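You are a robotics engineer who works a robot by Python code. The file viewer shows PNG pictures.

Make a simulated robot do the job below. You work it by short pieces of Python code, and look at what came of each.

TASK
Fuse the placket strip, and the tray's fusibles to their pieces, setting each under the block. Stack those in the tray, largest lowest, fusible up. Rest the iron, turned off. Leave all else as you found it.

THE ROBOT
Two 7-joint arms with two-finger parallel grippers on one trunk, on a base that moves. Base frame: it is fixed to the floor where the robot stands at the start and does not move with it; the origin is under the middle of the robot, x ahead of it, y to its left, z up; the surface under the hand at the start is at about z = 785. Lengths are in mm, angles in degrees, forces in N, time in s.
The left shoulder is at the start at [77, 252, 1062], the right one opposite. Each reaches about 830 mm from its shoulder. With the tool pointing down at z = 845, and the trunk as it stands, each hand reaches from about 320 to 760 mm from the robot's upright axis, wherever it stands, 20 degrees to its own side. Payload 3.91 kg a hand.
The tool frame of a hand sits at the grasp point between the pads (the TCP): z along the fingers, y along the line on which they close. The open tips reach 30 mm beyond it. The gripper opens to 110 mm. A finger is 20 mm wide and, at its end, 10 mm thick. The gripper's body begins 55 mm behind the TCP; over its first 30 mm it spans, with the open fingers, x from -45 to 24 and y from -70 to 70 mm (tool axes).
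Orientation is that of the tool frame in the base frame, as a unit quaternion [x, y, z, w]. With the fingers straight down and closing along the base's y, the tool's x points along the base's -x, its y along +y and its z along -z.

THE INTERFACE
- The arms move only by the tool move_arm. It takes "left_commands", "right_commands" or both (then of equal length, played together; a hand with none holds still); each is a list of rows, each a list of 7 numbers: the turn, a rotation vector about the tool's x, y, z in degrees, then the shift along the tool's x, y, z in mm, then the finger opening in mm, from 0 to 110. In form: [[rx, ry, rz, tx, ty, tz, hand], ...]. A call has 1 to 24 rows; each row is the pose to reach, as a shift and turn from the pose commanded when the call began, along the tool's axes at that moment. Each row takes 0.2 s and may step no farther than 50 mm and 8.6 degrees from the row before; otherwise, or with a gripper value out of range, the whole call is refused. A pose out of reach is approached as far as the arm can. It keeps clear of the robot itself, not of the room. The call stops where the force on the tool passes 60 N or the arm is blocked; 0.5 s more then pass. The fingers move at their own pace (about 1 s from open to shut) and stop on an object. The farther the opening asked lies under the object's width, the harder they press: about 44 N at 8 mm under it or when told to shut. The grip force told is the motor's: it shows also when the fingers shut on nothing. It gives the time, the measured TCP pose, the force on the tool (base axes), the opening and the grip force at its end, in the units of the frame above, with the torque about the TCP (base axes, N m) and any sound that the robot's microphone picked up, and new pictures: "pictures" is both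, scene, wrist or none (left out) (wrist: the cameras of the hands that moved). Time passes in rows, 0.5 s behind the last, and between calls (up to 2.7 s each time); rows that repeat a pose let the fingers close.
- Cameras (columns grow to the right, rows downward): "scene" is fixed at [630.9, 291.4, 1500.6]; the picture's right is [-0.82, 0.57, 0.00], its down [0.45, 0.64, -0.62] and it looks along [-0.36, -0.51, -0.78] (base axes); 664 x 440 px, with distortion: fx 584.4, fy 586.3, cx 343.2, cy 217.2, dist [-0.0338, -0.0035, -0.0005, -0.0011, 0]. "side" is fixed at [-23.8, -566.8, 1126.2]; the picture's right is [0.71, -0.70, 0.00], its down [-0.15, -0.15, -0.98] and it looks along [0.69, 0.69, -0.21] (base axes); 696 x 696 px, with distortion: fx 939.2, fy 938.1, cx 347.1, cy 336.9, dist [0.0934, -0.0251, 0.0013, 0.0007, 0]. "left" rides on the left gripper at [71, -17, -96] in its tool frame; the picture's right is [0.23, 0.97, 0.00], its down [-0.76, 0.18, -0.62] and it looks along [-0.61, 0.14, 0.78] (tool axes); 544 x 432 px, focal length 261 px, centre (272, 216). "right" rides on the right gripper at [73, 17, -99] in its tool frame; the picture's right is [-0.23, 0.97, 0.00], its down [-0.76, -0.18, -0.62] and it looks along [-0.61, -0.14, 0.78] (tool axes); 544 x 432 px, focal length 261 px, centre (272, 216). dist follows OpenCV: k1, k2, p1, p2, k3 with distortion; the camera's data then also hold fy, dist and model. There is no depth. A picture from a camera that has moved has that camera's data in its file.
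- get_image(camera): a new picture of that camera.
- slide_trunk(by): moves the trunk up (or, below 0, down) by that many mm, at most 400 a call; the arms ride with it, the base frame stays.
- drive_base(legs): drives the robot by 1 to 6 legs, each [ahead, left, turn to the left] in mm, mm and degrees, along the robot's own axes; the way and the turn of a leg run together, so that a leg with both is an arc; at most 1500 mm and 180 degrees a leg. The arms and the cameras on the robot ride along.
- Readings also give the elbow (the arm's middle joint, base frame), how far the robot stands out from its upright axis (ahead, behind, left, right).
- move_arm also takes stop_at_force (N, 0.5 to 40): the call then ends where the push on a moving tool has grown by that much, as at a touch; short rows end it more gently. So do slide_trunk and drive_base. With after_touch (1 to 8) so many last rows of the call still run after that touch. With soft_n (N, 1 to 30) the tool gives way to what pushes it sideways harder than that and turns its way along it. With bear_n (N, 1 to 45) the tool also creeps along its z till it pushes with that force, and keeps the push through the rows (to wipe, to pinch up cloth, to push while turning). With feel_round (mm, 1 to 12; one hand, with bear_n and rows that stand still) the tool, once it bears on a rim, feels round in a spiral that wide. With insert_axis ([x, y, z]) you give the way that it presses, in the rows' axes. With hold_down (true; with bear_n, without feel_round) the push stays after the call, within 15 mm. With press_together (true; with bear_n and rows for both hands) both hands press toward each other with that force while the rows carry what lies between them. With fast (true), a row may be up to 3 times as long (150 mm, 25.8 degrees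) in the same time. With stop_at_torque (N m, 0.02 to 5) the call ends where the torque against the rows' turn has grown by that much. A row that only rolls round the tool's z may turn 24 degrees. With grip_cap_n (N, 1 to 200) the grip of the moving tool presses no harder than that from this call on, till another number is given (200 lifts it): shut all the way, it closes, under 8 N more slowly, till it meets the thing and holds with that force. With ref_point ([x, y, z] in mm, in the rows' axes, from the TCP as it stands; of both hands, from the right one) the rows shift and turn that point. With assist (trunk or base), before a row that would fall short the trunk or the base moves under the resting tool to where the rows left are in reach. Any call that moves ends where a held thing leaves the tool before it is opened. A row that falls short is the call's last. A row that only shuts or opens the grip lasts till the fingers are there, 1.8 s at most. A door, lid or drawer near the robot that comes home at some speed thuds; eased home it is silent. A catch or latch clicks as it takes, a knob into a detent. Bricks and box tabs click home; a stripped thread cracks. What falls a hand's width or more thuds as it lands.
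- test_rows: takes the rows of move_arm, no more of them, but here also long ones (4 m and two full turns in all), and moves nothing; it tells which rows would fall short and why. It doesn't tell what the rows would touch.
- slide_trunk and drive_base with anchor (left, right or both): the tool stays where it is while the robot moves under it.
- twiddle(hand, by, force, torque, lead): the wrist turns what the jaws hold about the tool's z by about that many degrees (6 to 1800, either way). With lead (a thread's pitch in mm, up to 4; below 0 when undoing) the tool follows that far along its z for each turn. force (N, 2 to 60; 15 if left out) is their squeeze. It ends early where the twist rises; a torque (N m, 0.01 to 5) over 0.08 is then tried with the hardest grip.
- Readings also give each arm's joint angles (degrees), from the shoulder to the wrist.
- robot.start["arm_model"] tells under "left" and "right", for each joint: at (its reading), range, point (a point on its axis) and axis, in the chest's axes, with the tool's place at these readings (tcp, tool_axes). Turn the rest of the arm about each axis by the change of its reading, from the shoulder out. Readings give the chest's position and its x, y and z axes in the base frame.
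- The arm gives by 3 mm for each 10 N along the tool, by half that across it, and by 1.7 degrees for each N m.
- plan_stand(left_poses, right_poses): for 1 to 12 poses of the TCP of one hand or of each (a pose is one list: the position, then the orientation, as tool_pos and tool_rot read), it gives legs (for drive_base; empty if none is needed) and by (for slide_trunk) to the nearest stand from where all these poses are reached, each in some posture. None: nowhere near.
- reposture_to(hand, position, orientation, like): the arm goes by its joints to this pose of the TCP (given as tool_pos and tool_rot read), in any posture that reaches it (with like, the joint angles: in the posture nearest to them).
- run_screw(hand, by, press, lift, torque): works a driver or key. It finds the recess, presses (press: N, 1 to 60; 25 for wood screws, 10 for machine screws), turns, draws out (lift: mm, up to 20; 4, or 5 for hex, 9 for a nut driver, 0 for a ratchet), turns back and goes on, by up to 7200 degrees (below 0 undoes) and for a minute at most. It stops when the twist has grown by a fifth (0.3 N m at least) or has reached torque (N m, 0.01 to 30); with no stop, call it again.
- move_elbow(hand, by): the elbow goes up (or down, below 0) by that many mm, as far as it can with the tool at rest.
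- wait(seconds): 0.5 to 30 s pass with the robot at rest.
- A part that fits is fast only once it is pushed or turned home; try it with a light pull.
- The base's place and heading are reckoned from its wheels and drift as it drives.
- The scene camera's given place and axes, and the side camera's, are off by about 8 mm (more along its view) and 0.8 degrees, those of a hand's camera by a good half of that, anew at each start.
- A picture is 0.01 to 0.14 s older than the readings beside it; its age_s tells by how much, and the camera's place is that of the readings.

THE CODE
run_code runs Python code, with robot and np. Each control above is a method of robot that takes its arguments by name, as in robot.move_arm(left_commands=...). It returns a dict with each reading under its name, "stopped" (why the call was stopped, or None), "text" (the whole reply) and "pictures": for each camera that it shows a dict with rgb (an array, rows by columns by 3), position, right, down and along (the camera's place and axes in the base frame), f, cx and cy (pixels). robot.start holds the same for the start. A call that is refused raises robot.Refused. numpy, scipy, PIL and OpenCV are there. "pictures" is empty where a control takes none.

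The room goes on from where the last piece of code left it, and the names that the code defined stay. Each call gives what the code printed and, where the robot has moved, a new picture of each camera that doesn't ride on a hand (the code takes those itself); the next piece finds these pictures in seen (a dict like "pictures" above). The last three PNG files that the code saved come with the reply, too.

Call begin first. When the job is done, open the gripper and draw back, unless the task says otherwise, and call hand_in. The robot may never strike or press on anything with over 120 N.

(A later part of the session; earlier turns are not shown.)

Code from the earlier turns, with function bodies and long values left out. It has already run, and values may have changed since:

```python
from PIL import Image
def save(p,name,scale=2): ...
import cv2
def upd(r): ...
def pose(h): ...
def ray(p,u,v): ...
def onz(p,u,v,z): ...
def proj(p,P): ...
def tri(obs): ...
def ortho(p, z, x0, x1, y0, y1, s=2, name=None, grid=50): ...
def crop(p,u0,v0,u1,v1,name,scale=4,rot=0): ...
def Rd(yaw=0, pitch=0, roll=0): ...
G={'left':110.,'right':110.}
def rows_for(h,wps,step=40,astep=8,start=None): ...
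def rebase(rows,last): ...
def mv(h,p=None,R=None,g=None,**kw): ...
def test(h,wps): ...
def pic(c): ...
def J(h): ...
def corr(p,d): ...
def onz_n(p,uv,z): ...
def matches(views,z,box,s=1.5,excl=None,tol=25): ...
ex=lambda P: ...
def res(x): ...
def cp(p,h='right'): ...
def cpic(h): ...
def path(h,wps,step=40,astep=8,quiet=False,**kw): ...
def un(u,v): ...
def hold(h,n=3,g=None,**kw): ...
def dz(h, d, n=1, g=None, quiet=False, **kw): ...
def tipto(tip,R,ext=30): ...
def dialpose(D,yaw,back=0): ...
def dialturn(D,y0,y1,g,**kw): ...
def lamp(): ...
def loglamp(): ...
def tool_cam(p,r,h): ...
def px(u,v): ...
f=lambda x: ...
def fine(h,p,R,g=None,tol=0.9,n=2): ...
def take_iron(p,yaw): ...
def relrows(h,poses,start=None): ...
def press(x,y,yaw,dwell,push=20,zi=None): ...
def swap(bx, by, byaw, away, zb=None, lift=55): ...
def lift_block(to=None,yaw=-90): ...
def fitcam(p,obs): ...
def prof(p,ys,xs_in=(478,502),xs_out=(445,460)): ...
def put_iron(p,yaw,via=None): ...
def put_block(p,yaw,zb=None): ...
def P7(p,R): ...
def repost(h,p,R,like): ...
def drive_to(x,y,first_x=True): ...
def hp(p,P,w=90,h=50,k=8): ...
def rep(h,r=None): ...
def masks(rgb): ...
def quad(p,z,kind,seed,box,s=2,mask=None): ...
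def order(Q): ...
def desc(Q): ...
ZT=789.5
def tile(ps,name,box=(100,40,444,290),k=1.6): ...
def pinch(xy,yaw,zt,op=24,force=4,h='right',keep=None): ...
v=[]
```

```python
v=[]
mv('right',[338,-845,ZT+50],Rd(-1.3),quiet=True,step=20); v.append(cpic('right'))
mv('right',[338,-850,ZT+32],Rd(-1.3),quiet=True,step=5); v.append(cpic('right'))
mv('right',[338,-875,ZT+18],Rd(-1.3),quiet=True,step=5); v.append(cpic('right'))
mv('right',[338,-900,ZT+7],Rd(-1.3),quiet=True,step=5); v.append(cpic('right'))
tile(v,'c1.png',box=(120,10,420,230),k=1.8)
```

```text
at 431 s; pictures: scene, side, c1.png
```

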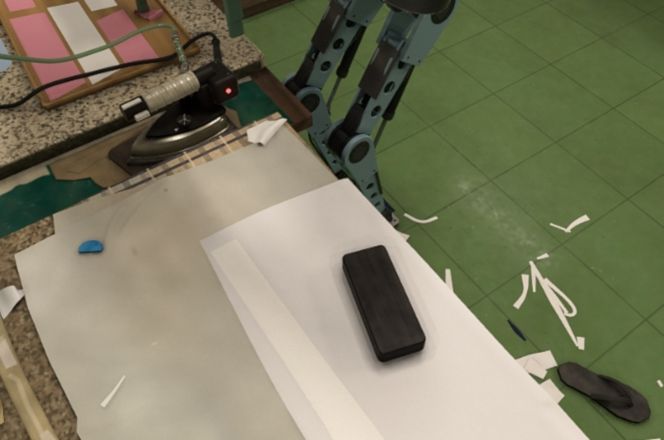

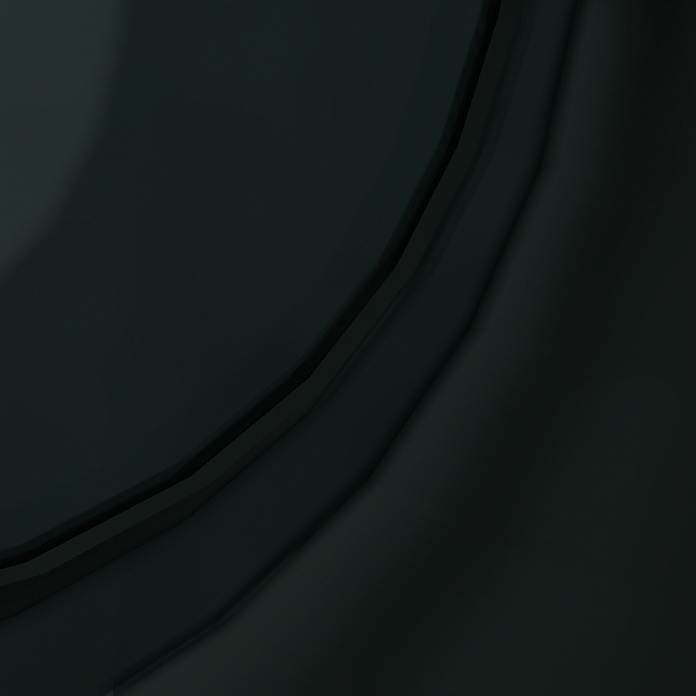

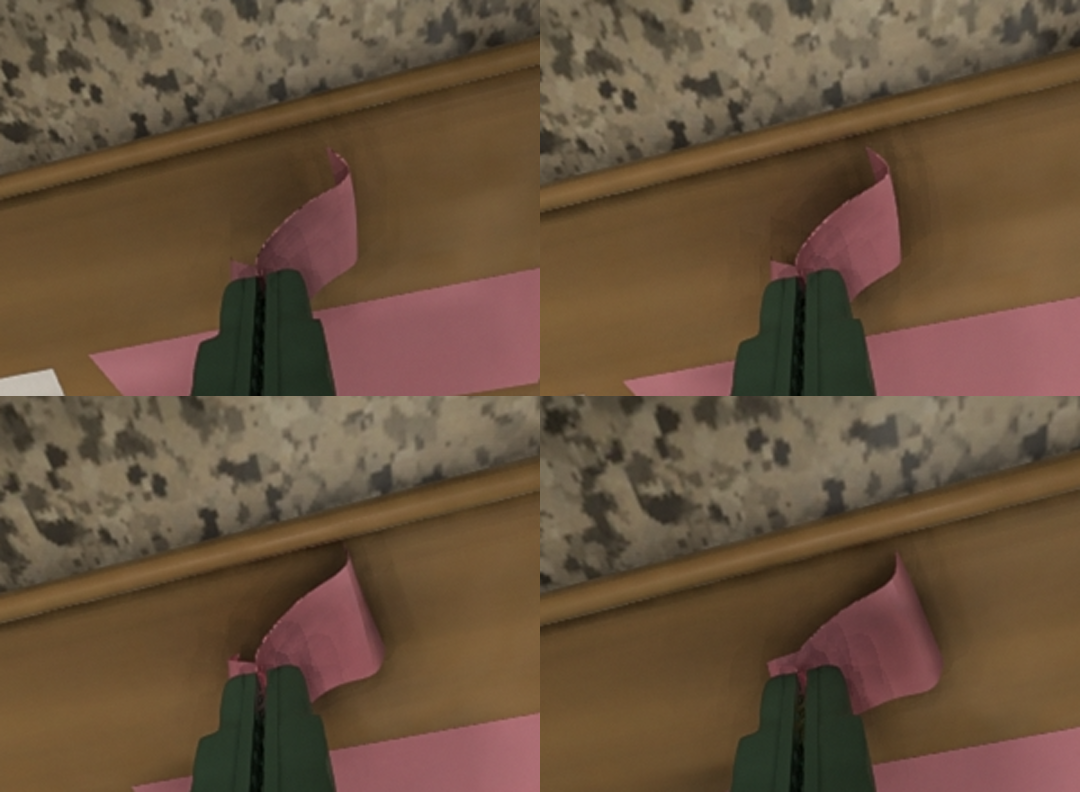

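```python
v=[]
dz('right',-4,2,quiet=True); v.append(cpic('right'))
r=upd(robot.move_arm(right_commands=[[0,0,0,0,0,0,g] for g in (10,24,24)])); G['right']=24; v.append(cpic('right'))
dz('right',30,4,quiet=True); dz('right',[30,15,0],2,g=100,quiet=True); v.append(cpic('right'))
upd(robot.wait(seconds=5)); v.append(cpic('right'))
tile(v,'c1.png',box=(120,10,420,230),k=1.8)
ortho(v[-1],760.5,300,380,-950,-820,s=8,name='o1.png',grid=10)
```

```text
at 444 s; pictures: scene, side, c1.png, o1.png
```

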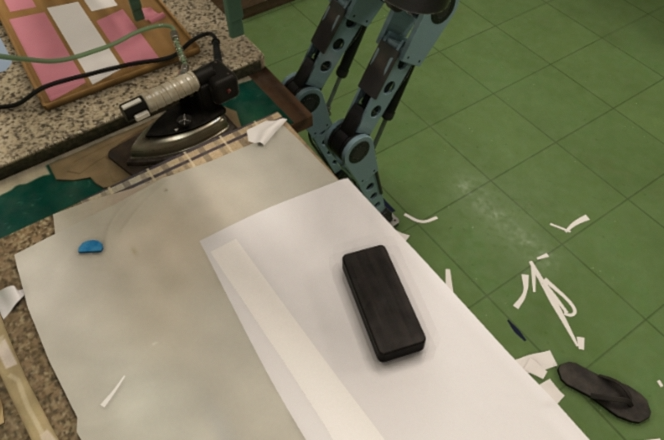

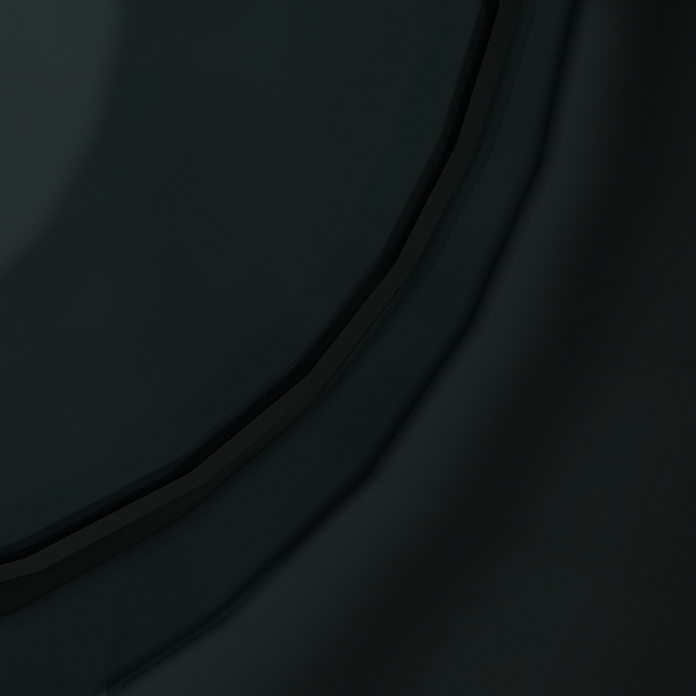

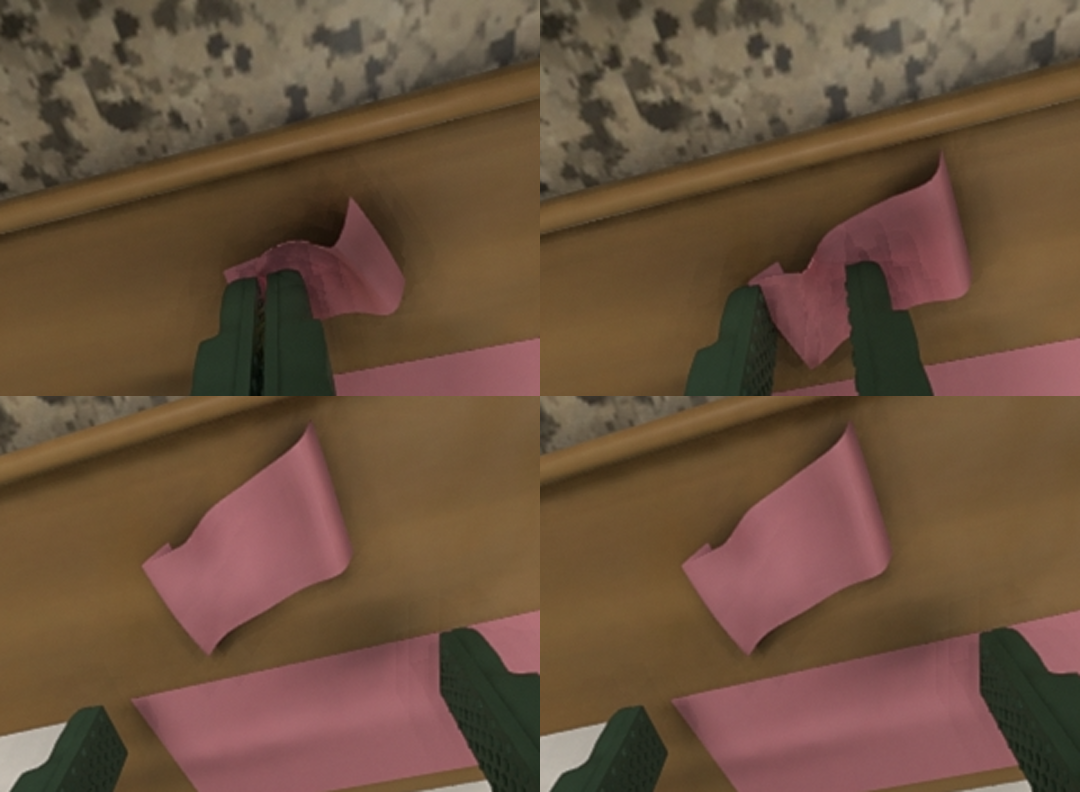

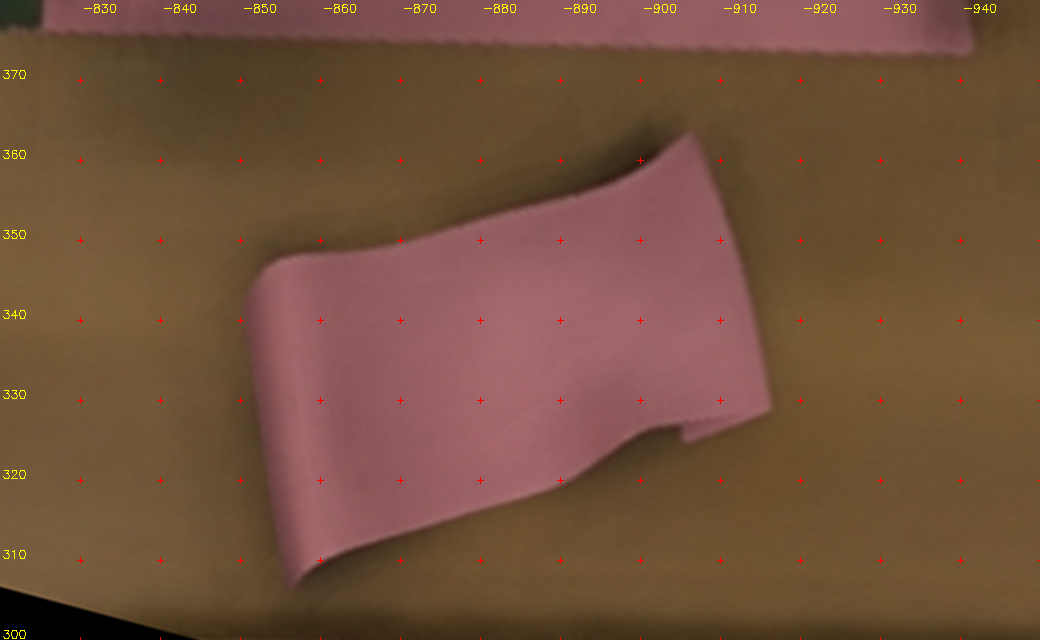

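```python
v=[]
mv('right',[320,-885,850],Rd(0,20),100,quiet=True)
mv('right',[315,-885,808],Rd(0,38),100); v.append(cpic('right'))
mv('right',[325,-885,808],Rd(-30,35),100); v.append(cpic('right'))
mv('right',[340,-885,850],Rd(0,0),100,quiet=True)
for p in v: print(proj(p,[335,-885,762]))
ims=[]
for p in v:
    u,w=proj(p,[335,-885,762])[0].astype(int); ims.append(cv2.resize(p['rgb'][max(0,w-40):w+40,u-100:u+100][::-1,::-1],None,fx=5.5,fy=5.5,interpolation=cv2.INTER_CUBIC))
Image.fromarray(np.vstack(ims)).save('c1.png'); J('right')
```

```text
t=446.1 right pos=[ 315.7 -885.4  813.4] ypr=[ 0.2 35.6  0.2] F=[-0.2  0.4  0. ] T=[-0.01, -0.01, 0.0] w=100.3 gf=0.1
   >> right hand out of reach, approached as far as the arm can: row 3 (row 3: joint 5 at its end (1 is at the shoulder); short by 5.0 mm and 2.0 degrees)
t=447.4 right pos=[ 324.5 -884.7  808.1] ypr=[-29.6  34.9  -0.4] F=[-0.8  0.1 -0.7] T=[0.02, -0.03, 0.05] w=100.3 gf=0.0
[[260.2 136. ]]
[[269.8 133.3]]
right [104.9, 49.9, -98.0, 121.7, -104.8, 79.6, -106.6] elbow [224.3, -1164.9, 1100.1] chest [-24.1, -677.3, 1157.9] base [-67.6, -676.4, -0.1]
at 449 s; pictures: scene, side, c1.png
```

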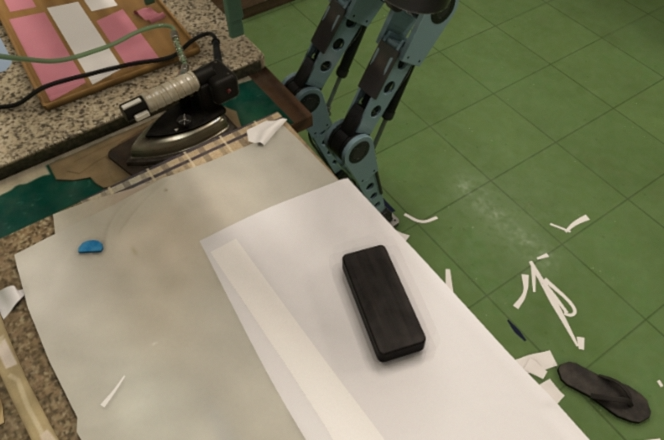

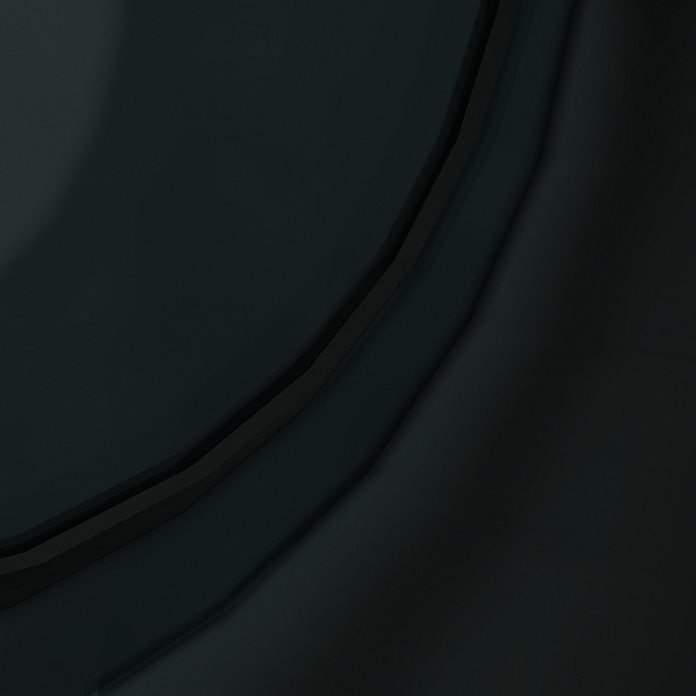

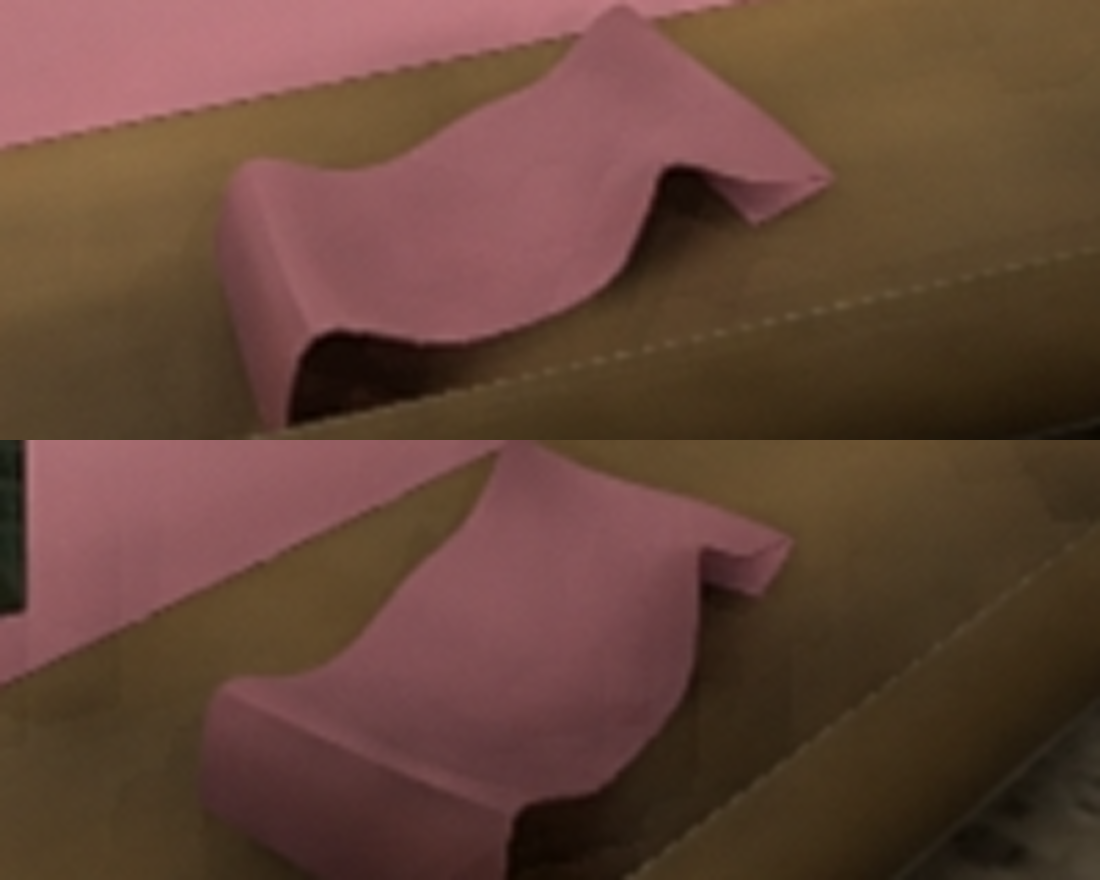

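```python
mv('right',[360,-880,830],Rd(0,0),100,quiet=True); w0=cpic('right')
ax=np.array([0.22,-0.975,0]); yaw=12.7
a0=np.array([327.5,-859,0])   # fingertip centre, outer edge just over the arch
v=[]
mv('right',a0+[0,0,ZT+30],Rd(yaw),0,quiet=True); mv('right',a0+[0,0,ZT+14],Rd(yaw),0,quiet=True); fine('right',a0+[0,0,ZT+14],Rd(yaw)); v.append(cpic('right'))
path('right',[(a0+ax*s+[0,0,ZT+z],) for s,z in ((1,11),(3,9),(6,7),(9,5),(12,3),(14,1.5),(16,0.5))],step=2); v.append(cpic('right'))
dz('right',12,3,quiet=True); v.append(cpic('right'))
mv('right',[360,-880,830],Rd(0,0),100,quiet=True); v.append(cpic('right'))
tile(v,'c1.png',box=(120,10,420,230),k=1.8)
Image.fromarray(np.vstack([ortho(p,760.5,300,380,-950,-820,s=6,grid=10) for p in (w0,v[-1])])).save('o1.png')
```

```text
t=454.8 right pos=[ 331.1 -875.7  791.2] ypr=[12.7  0.2  0.3] F=[-0.4 -1.2 -0.3] T=[0.04, -0.01, 0.0] w=0.3 gf=33.3
at 457 s; pictures: scene, side, c1.png, o1.png
```

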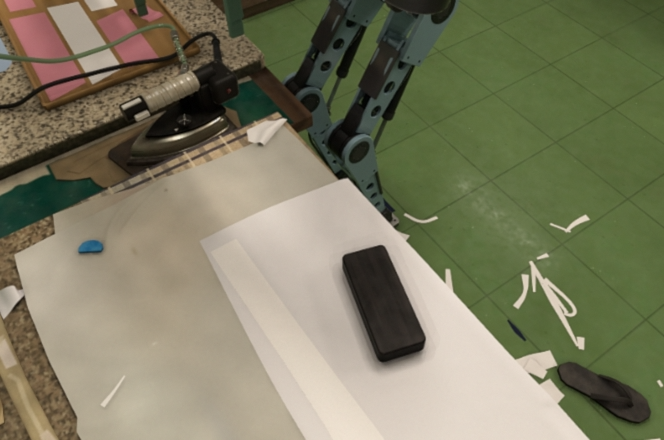

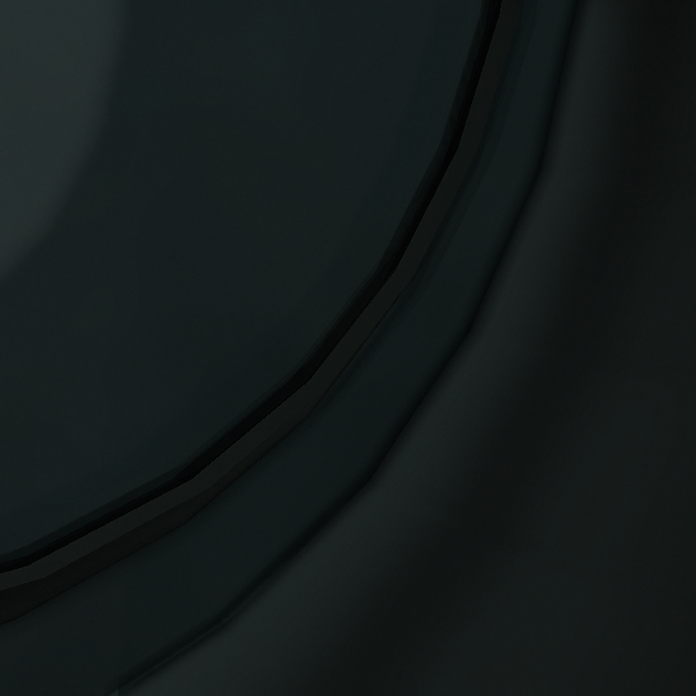

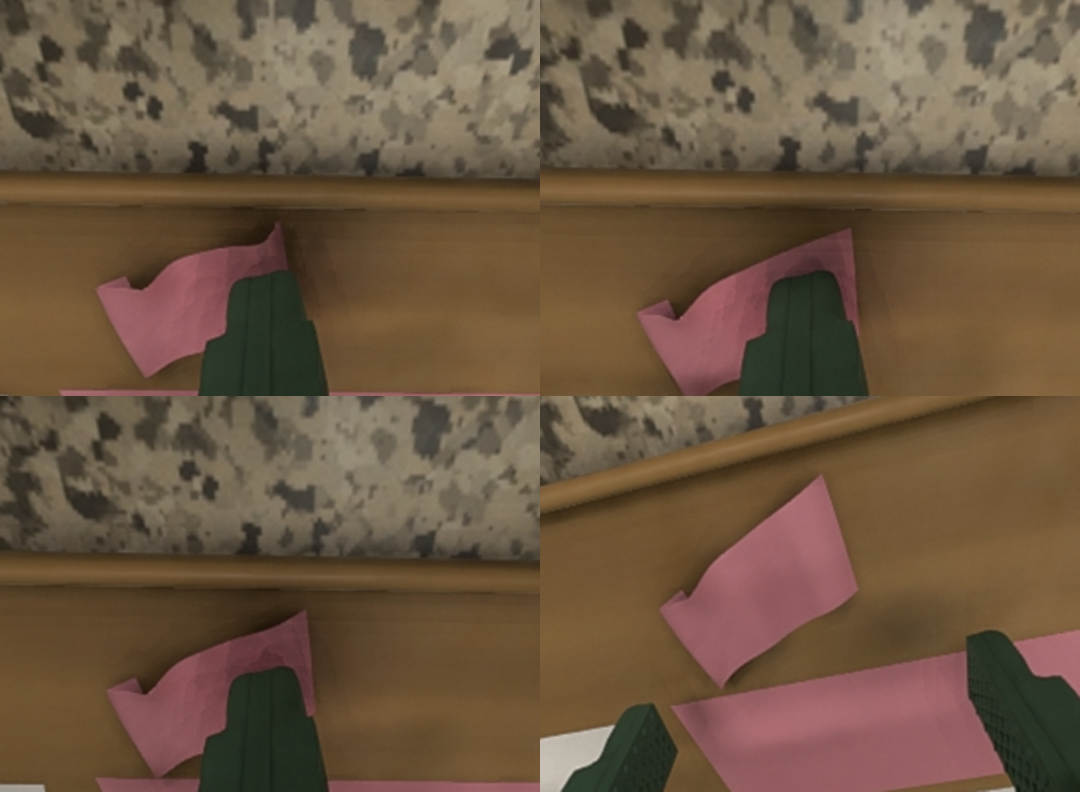

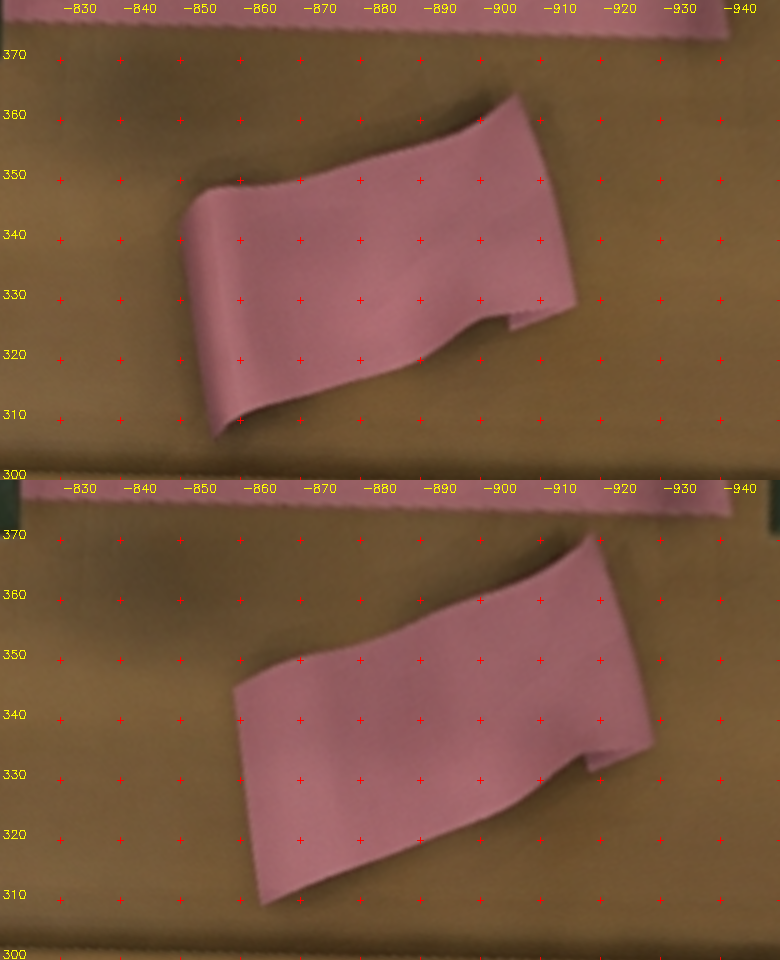

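```python
v=[]
t=np.array([348.5,-918.4,ZT+18]); R=Rd(19)
mv('right',t+[0,0,15],R,24,quiet=True); mv('right',t,R,24,quiet=True); fine('right',t,R,tol=0.7,n=3); v.append(cpic('right'))
dz('right',-(pose('right')[0][2]-ZT-1),4,quiet=True)
hold('right',3,24,bear_n=3); v.append(cpic('right'))
hold('right',2,17); v.append(cpic('right'))
hold('right',2,12); v.append(cpic('right'))
tile(v,'c1.png',box=(170,70,370,220),k=2.7)
```

```text
t=462.1 right pos=[ 350.  -918.9  791.3] ypr=[19.  -0.1  0.1] F=[-1.3 -1.2  5.1] T=[0.04, 0.06, -0.01] w=23.8 gf=0.0
t=462.9 right pos=[ 349.  -917.4  791.3] ypr=[19.1  0.2  0.2] F=[-0.6  1.1  4.8] T=[0.07, 0.03, 0.01] w=17.0 gf=0.2
t=464.2 right pos=[ 348.5 -917.1  791.4] ypr=[19.   0.4  0.1] F=[-0.3  0.   5.6] T=[0.02, 0.01, 0.02] w=11.4 gf=1.2
at 464 s; pictures: scene, side, c1.png
```

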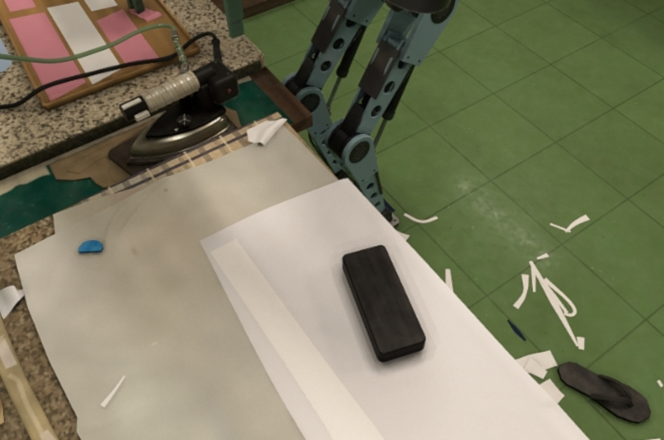

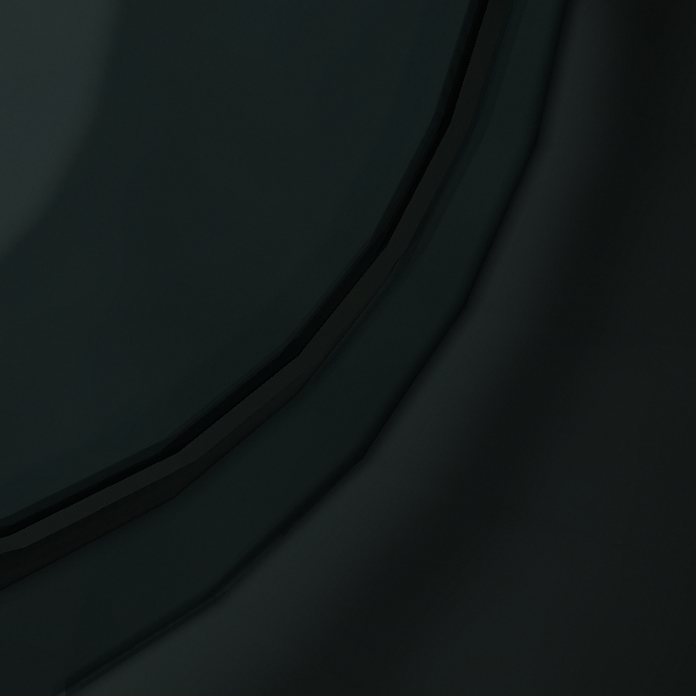

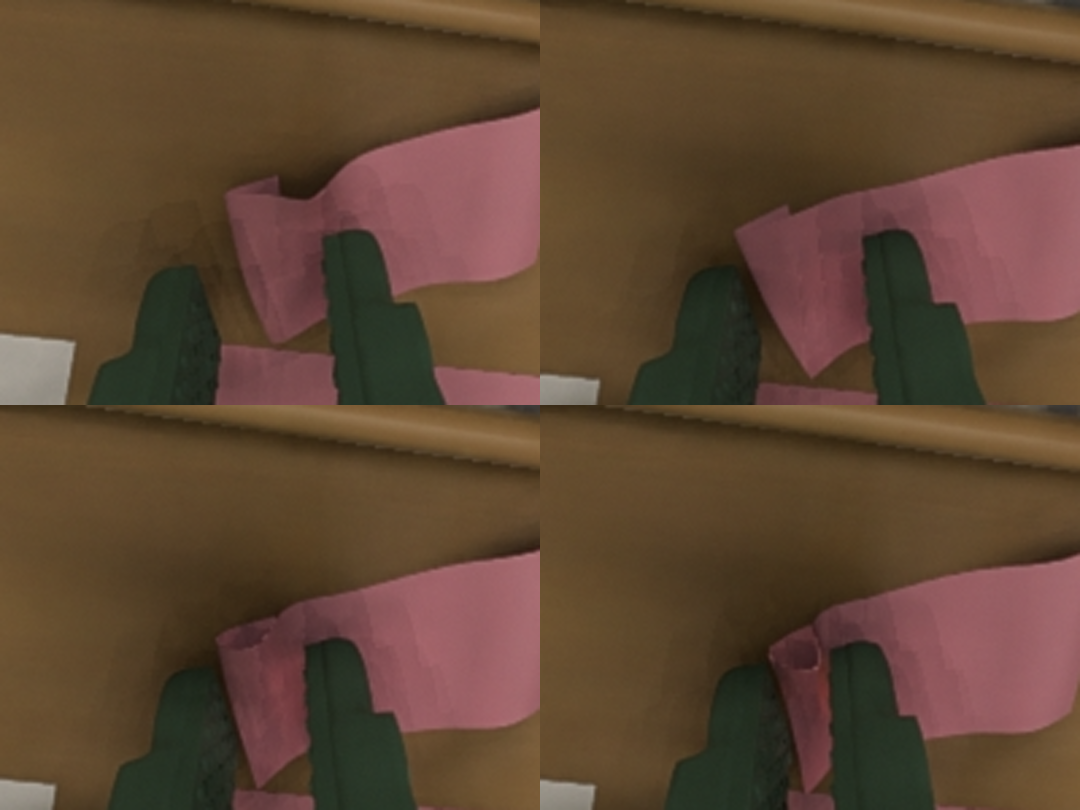

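```python
v=[]
hold('right',2,0); v.append(cpic('right'))
dz('right',85,8,quiet=True); mv('right',[338,-930,ZT+80],Rd(0),quiet=True,step=15); v.append(cpic('right'))
mv('right',[338,-925,ZT+50],Rd(0),quiet=True,step=6); v.append(cpic('right'))
mv('right',[338,-900,ZT+35],Rd(0),quiet=True,step=6); v.append(cpic('right'))
tile(v,'c1.png',box=(120,10,420,230),k=1.8)
```

```text
t=469.6 right pos=[ 349.3 -918.7  790.6] ypr=[19.1  0.4  0.1] F=[ 0.6 -0.3  5.5] T=[0.0, 0.04, 0.01] w=2.1 gf=6.7
at 476 s; pictures: scene, side, c1.png
```

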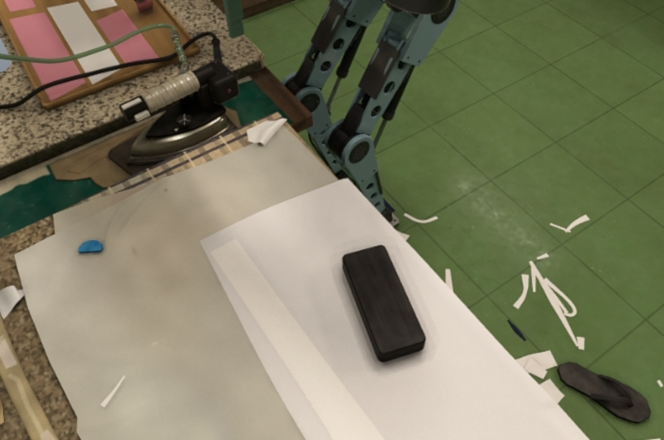

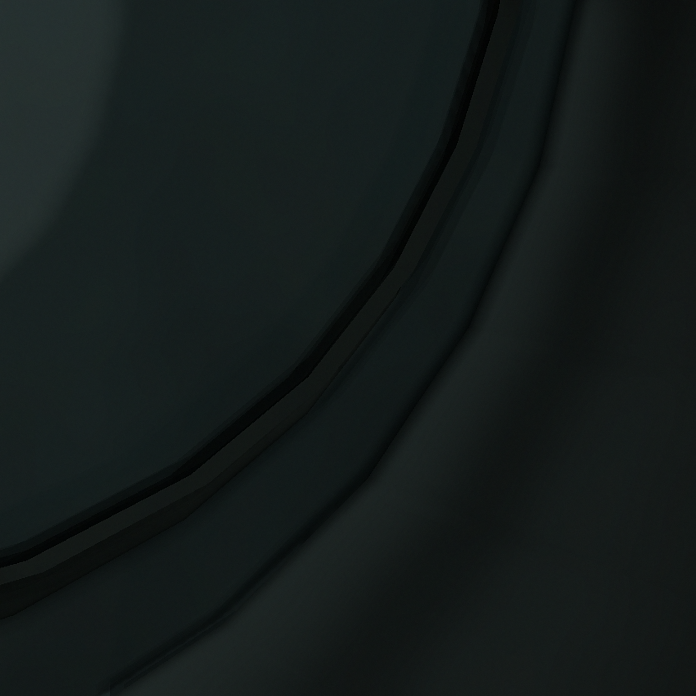

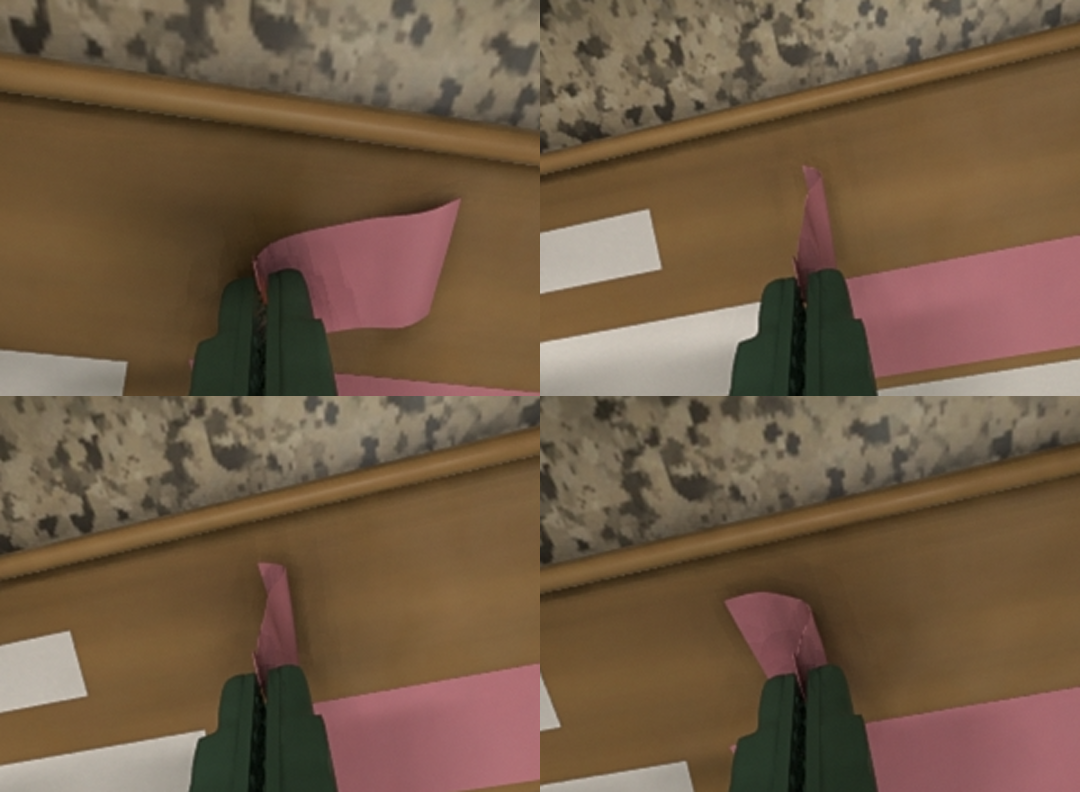

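```python
v=[]
path('right',[([338,-875,ZT+15],),([338,-860,ZT+5],),([338,-855,ZT+2],)],step=5); v.append(cpic('right'))
dz('right',[0,-5,15],3,quiet=True); v.append(cpic('right'))
dz('right',[0,-25,55],8,quiet=True); v.append(cpic('right'))
tile(v,'c1.png',box=(170,50,370,200),k=2.7)
```

```text
t=478.5 right pos=[ 340.8 -857.3  790.6] ypr=[ 0.2 -0.1  0.2] F=[-1.  -0.2  1.6] T=[-0.02, 0.02, -0.01] w=2.1 gf=6.8
at 481 s; pictures: scene, side, c1.png
```

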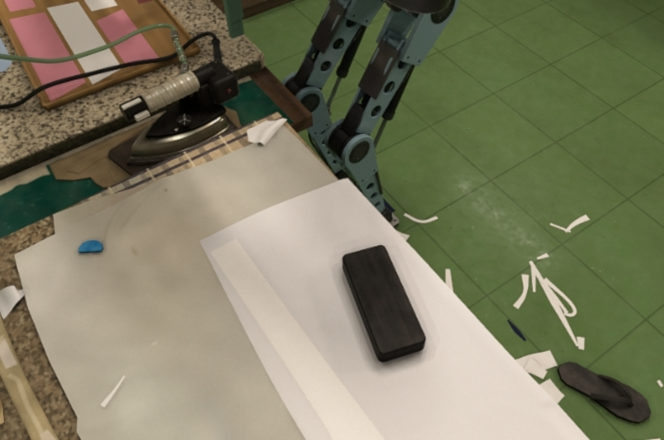

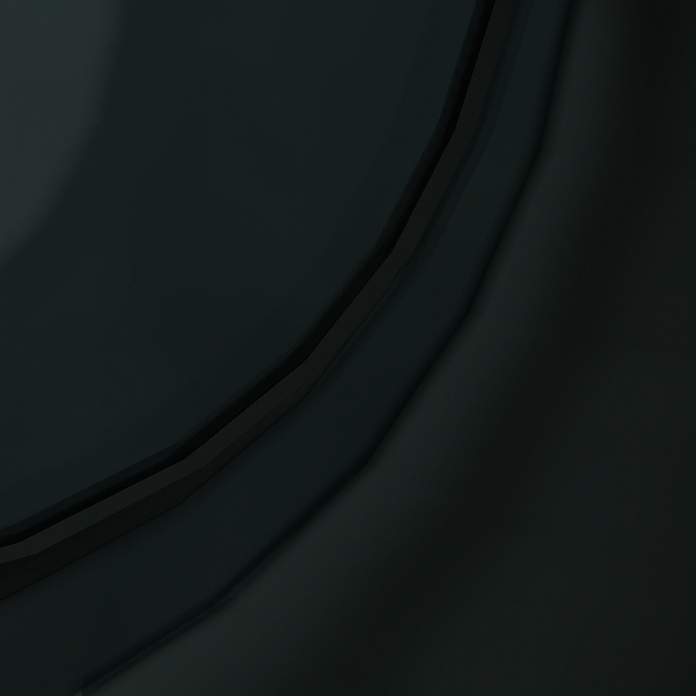

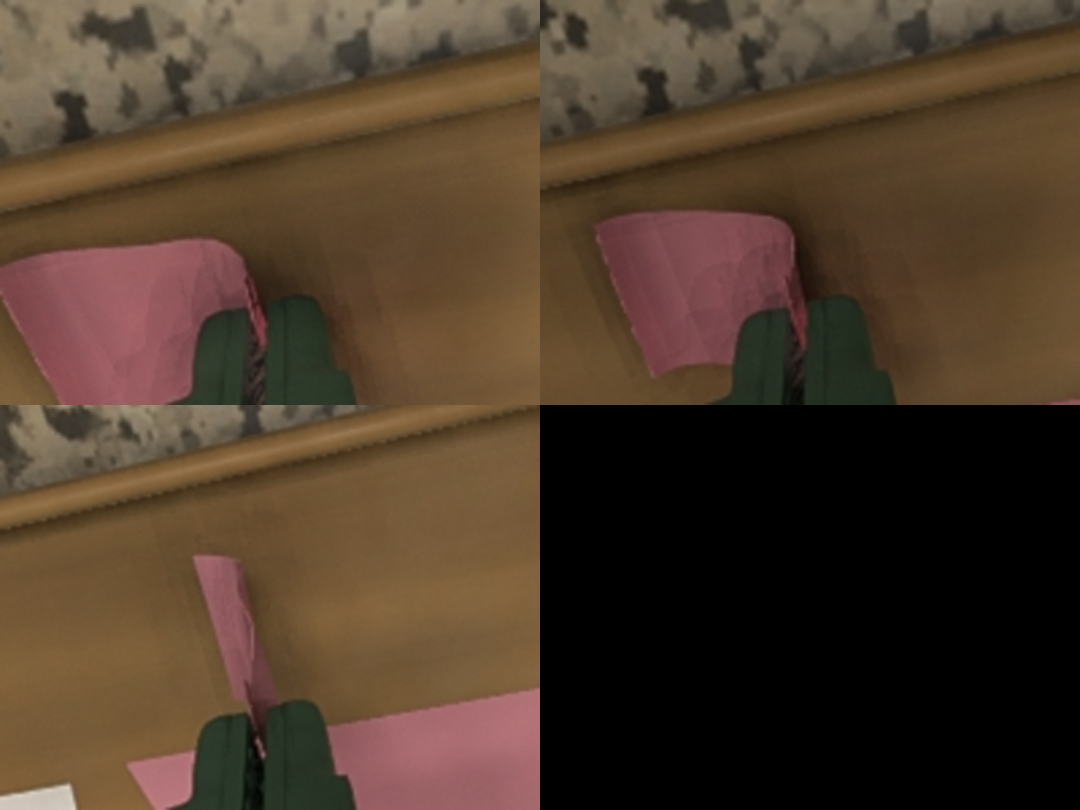

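```python
v=[]
mv('right',[338,-900,ZT+55],Rd(0),quiet=True,step=8)
path('right',[([338,-875,ZT+30],),([338,-850,ZT+10],),([338,-842,ZT+2],)],step=5); v.append(cpic('right'))
r=upd(robot.move_arm(right_commands=[[0,0,0,0,s,0,g] for g,s in ((10,4),(20,9),(20,9))])); G['right']=20; v.append(cpic('right'))
dz('right',30,4,quiet=True); v.append(cpic('right'))
mv('right',[362,-865,828],Rd(0,0),100,quiet=True); w0=cpic('right'); v.append(w0)
tile(v,'c1.png',box=(120,10,420,230),k=1.8)
ortho(w0,760.5,300,380,-930,-800,s=8,name='o1.png',grid=10)
def lowlook(c,zt,yaw=0,w=110,hgt=45,k=5):
    R=Rd(yaw,33); d=np.array([np.cos(np.radians(yaw)),np.sin(np.radians(yaw)),0])
    p=np.array([c[0],c[1],zt+28])-12*d
    mv('right',p+[0,0,25],Rd(yaw,15),100,quiet=True); mv('right',p,R,100,quiet=True); q=cpic('right')
    mv('right',p+[0,0,30],Rd(yaw,0),100,quiet=True)
    u,vv=proj(q,[c[0],c[1],zt-28])[0].astype(int)
    return cv2.resize(q['rgb'][max(0,vv-hgt):vv+hgt,u-w:u+w][::-1,::-1],None,fx=k,fy=k,interpolation=cv2.INTER_CUBIC)
Image.fromarray(lowlook((338,-865),ZT)).save('c2.png')
```

```text
t=486.4 right pos=[ 336.6 -841.1  791.6] ypr=[-0.2 -0.1  0.2] F=[ 1.5 -0.4  3.4] T=[-0.02, 0.05, 0.02] w=2.1 gf=6.8
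at 493 s; pictures: scene, side, c1.png, o1.png, c2.png
```

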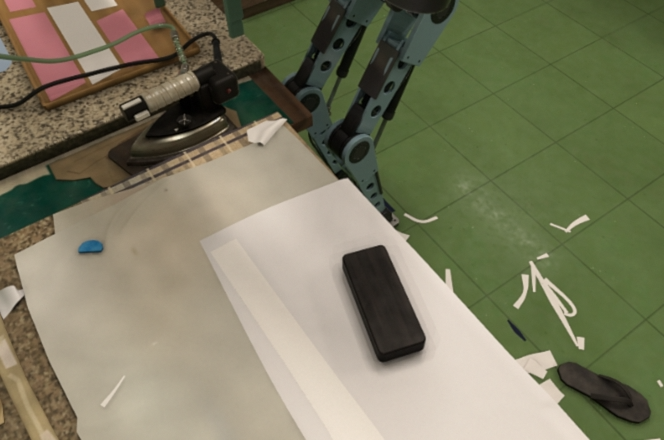

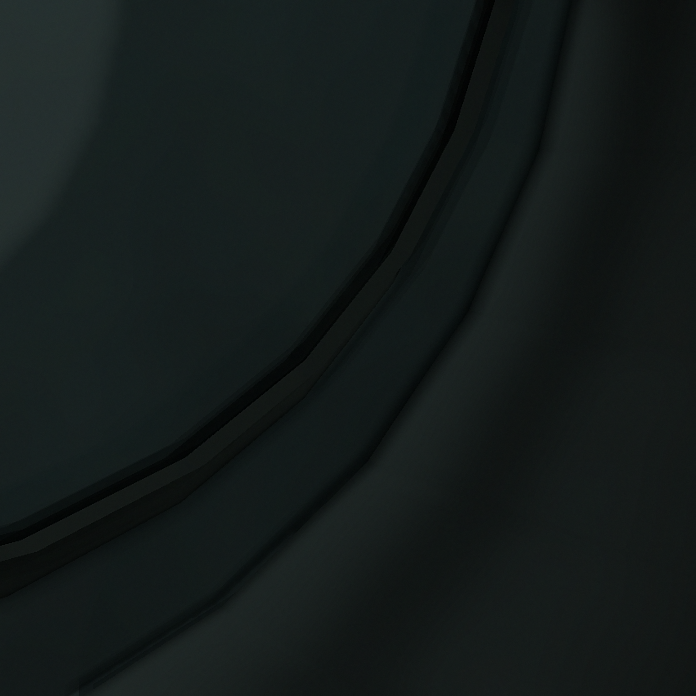

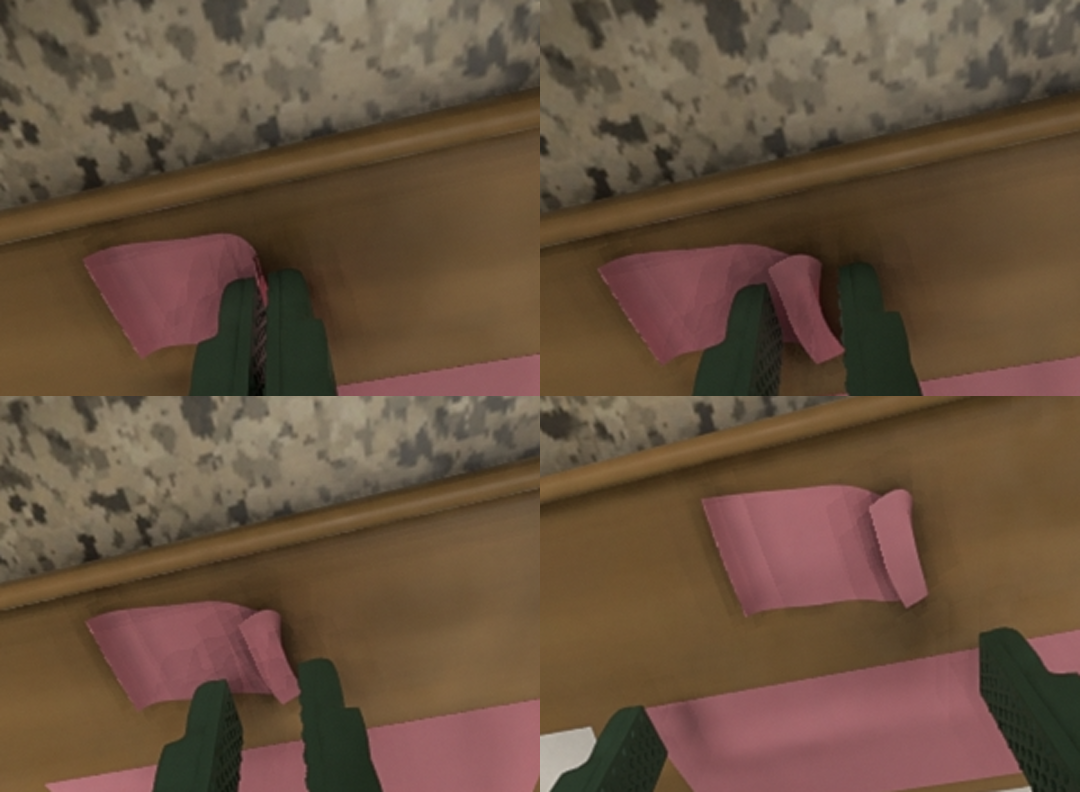

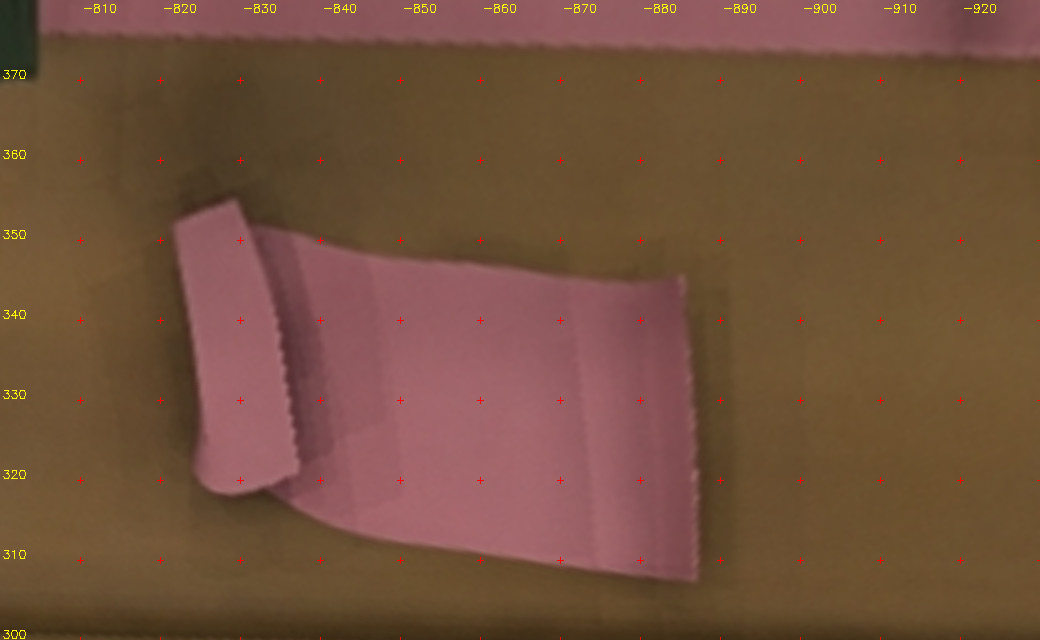

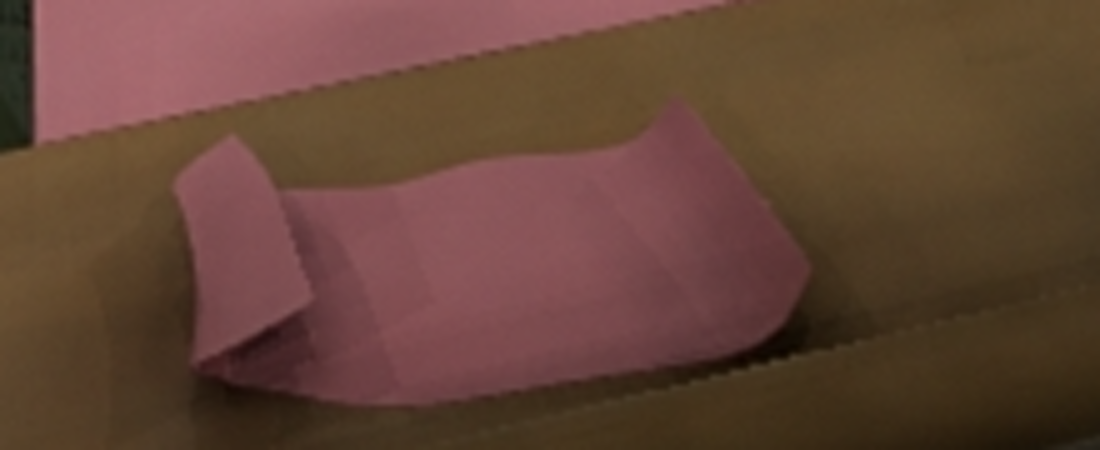

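```python
def touch(xy,yaw,zt,op,force=3,h='right',app=16):
    t=np.array([xy[0],xy[1],zt+app]); R=Rd(yaw)
    mv(h,t+[0,0,14],R,op,quiet=True); mv(h,t,R,op,quiet=True); fine(h,t,R,tol=0.7,n=3)
    dz(h,-(pose(h)[0][2]-zt-1.0),3,quiet=True)
    r=upd(robot.move_arm(**{h+'_commands':[[0,0,0,0,0,0,float(op)]]*3},bear_n=force)); rep(h); return r
def spread(g0,g1,side,force=3,step=5,h='right'):
    # side=+1: the +y finger moves and the -y one stays; 0: both move
    gs=np.linspace(g0,g1,int(np.ceil(abs(g1-g0)/step))+1)[1:]
    rows=[[0,0,0,0,float(side*(g-g0)/2),0,float(g)] for g in gs]; rows+=[rows[-1]]
    r=upd(robot.move_arm(**{h+'_commands':rows},bear_n=force)); G[h]=g1; rep(h); return r
v=[]
touch((329.5,-853),-7.5,ZT+1,0,2.5); v.append(cpic('right'))
spread(0,20,+1,2.5); v.append(cpic('right'))
spread(20,44,+1,2.5); v.append(cpic('right'))
dz('right',30,4,quiet=True); mv('right',[362,-850,828],Rd(0,0),100,quiet=True); w0=cpic('right'); v.append(w0)
tile(v,'c1.png',box=(120,10,420,230),k=1.8)
ortho(w0,760.5,300,380,-910,-780,s=8,name='o1.png',grid=10)
Image.fromarray(lowlook((338,-850),ZT)).save('c2.png')
```

```text
t=497.4 right pos=[ 330.6 -853.1  790.7] ypr=[-7.5 -0.1 -0. ] F=[-0.4 -0.9  5.4] T=[-0.05, 0.02, 0.0] w=0.1 gf=34.0
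t=498.6 right pos=[ 331.3 -842.3  791.7] ypr=[-7.3  0.  -0.1] F=[-0.5 -0.7  2.5] T=[-0.01, 0.01, 0.04] w=19.8 gf=0.0
t=500.1 right pos=[ 333.5 -830.1  791.7] ypr=[-7.3  0.  -0.1] F=[ 0.2 -0.5  2.3] T=[-0.01, 0.0, 0.04] w=43.9 gf=0.0
at 505 s; pictures: scene, side, c1.png, o1.png, c2.png
```

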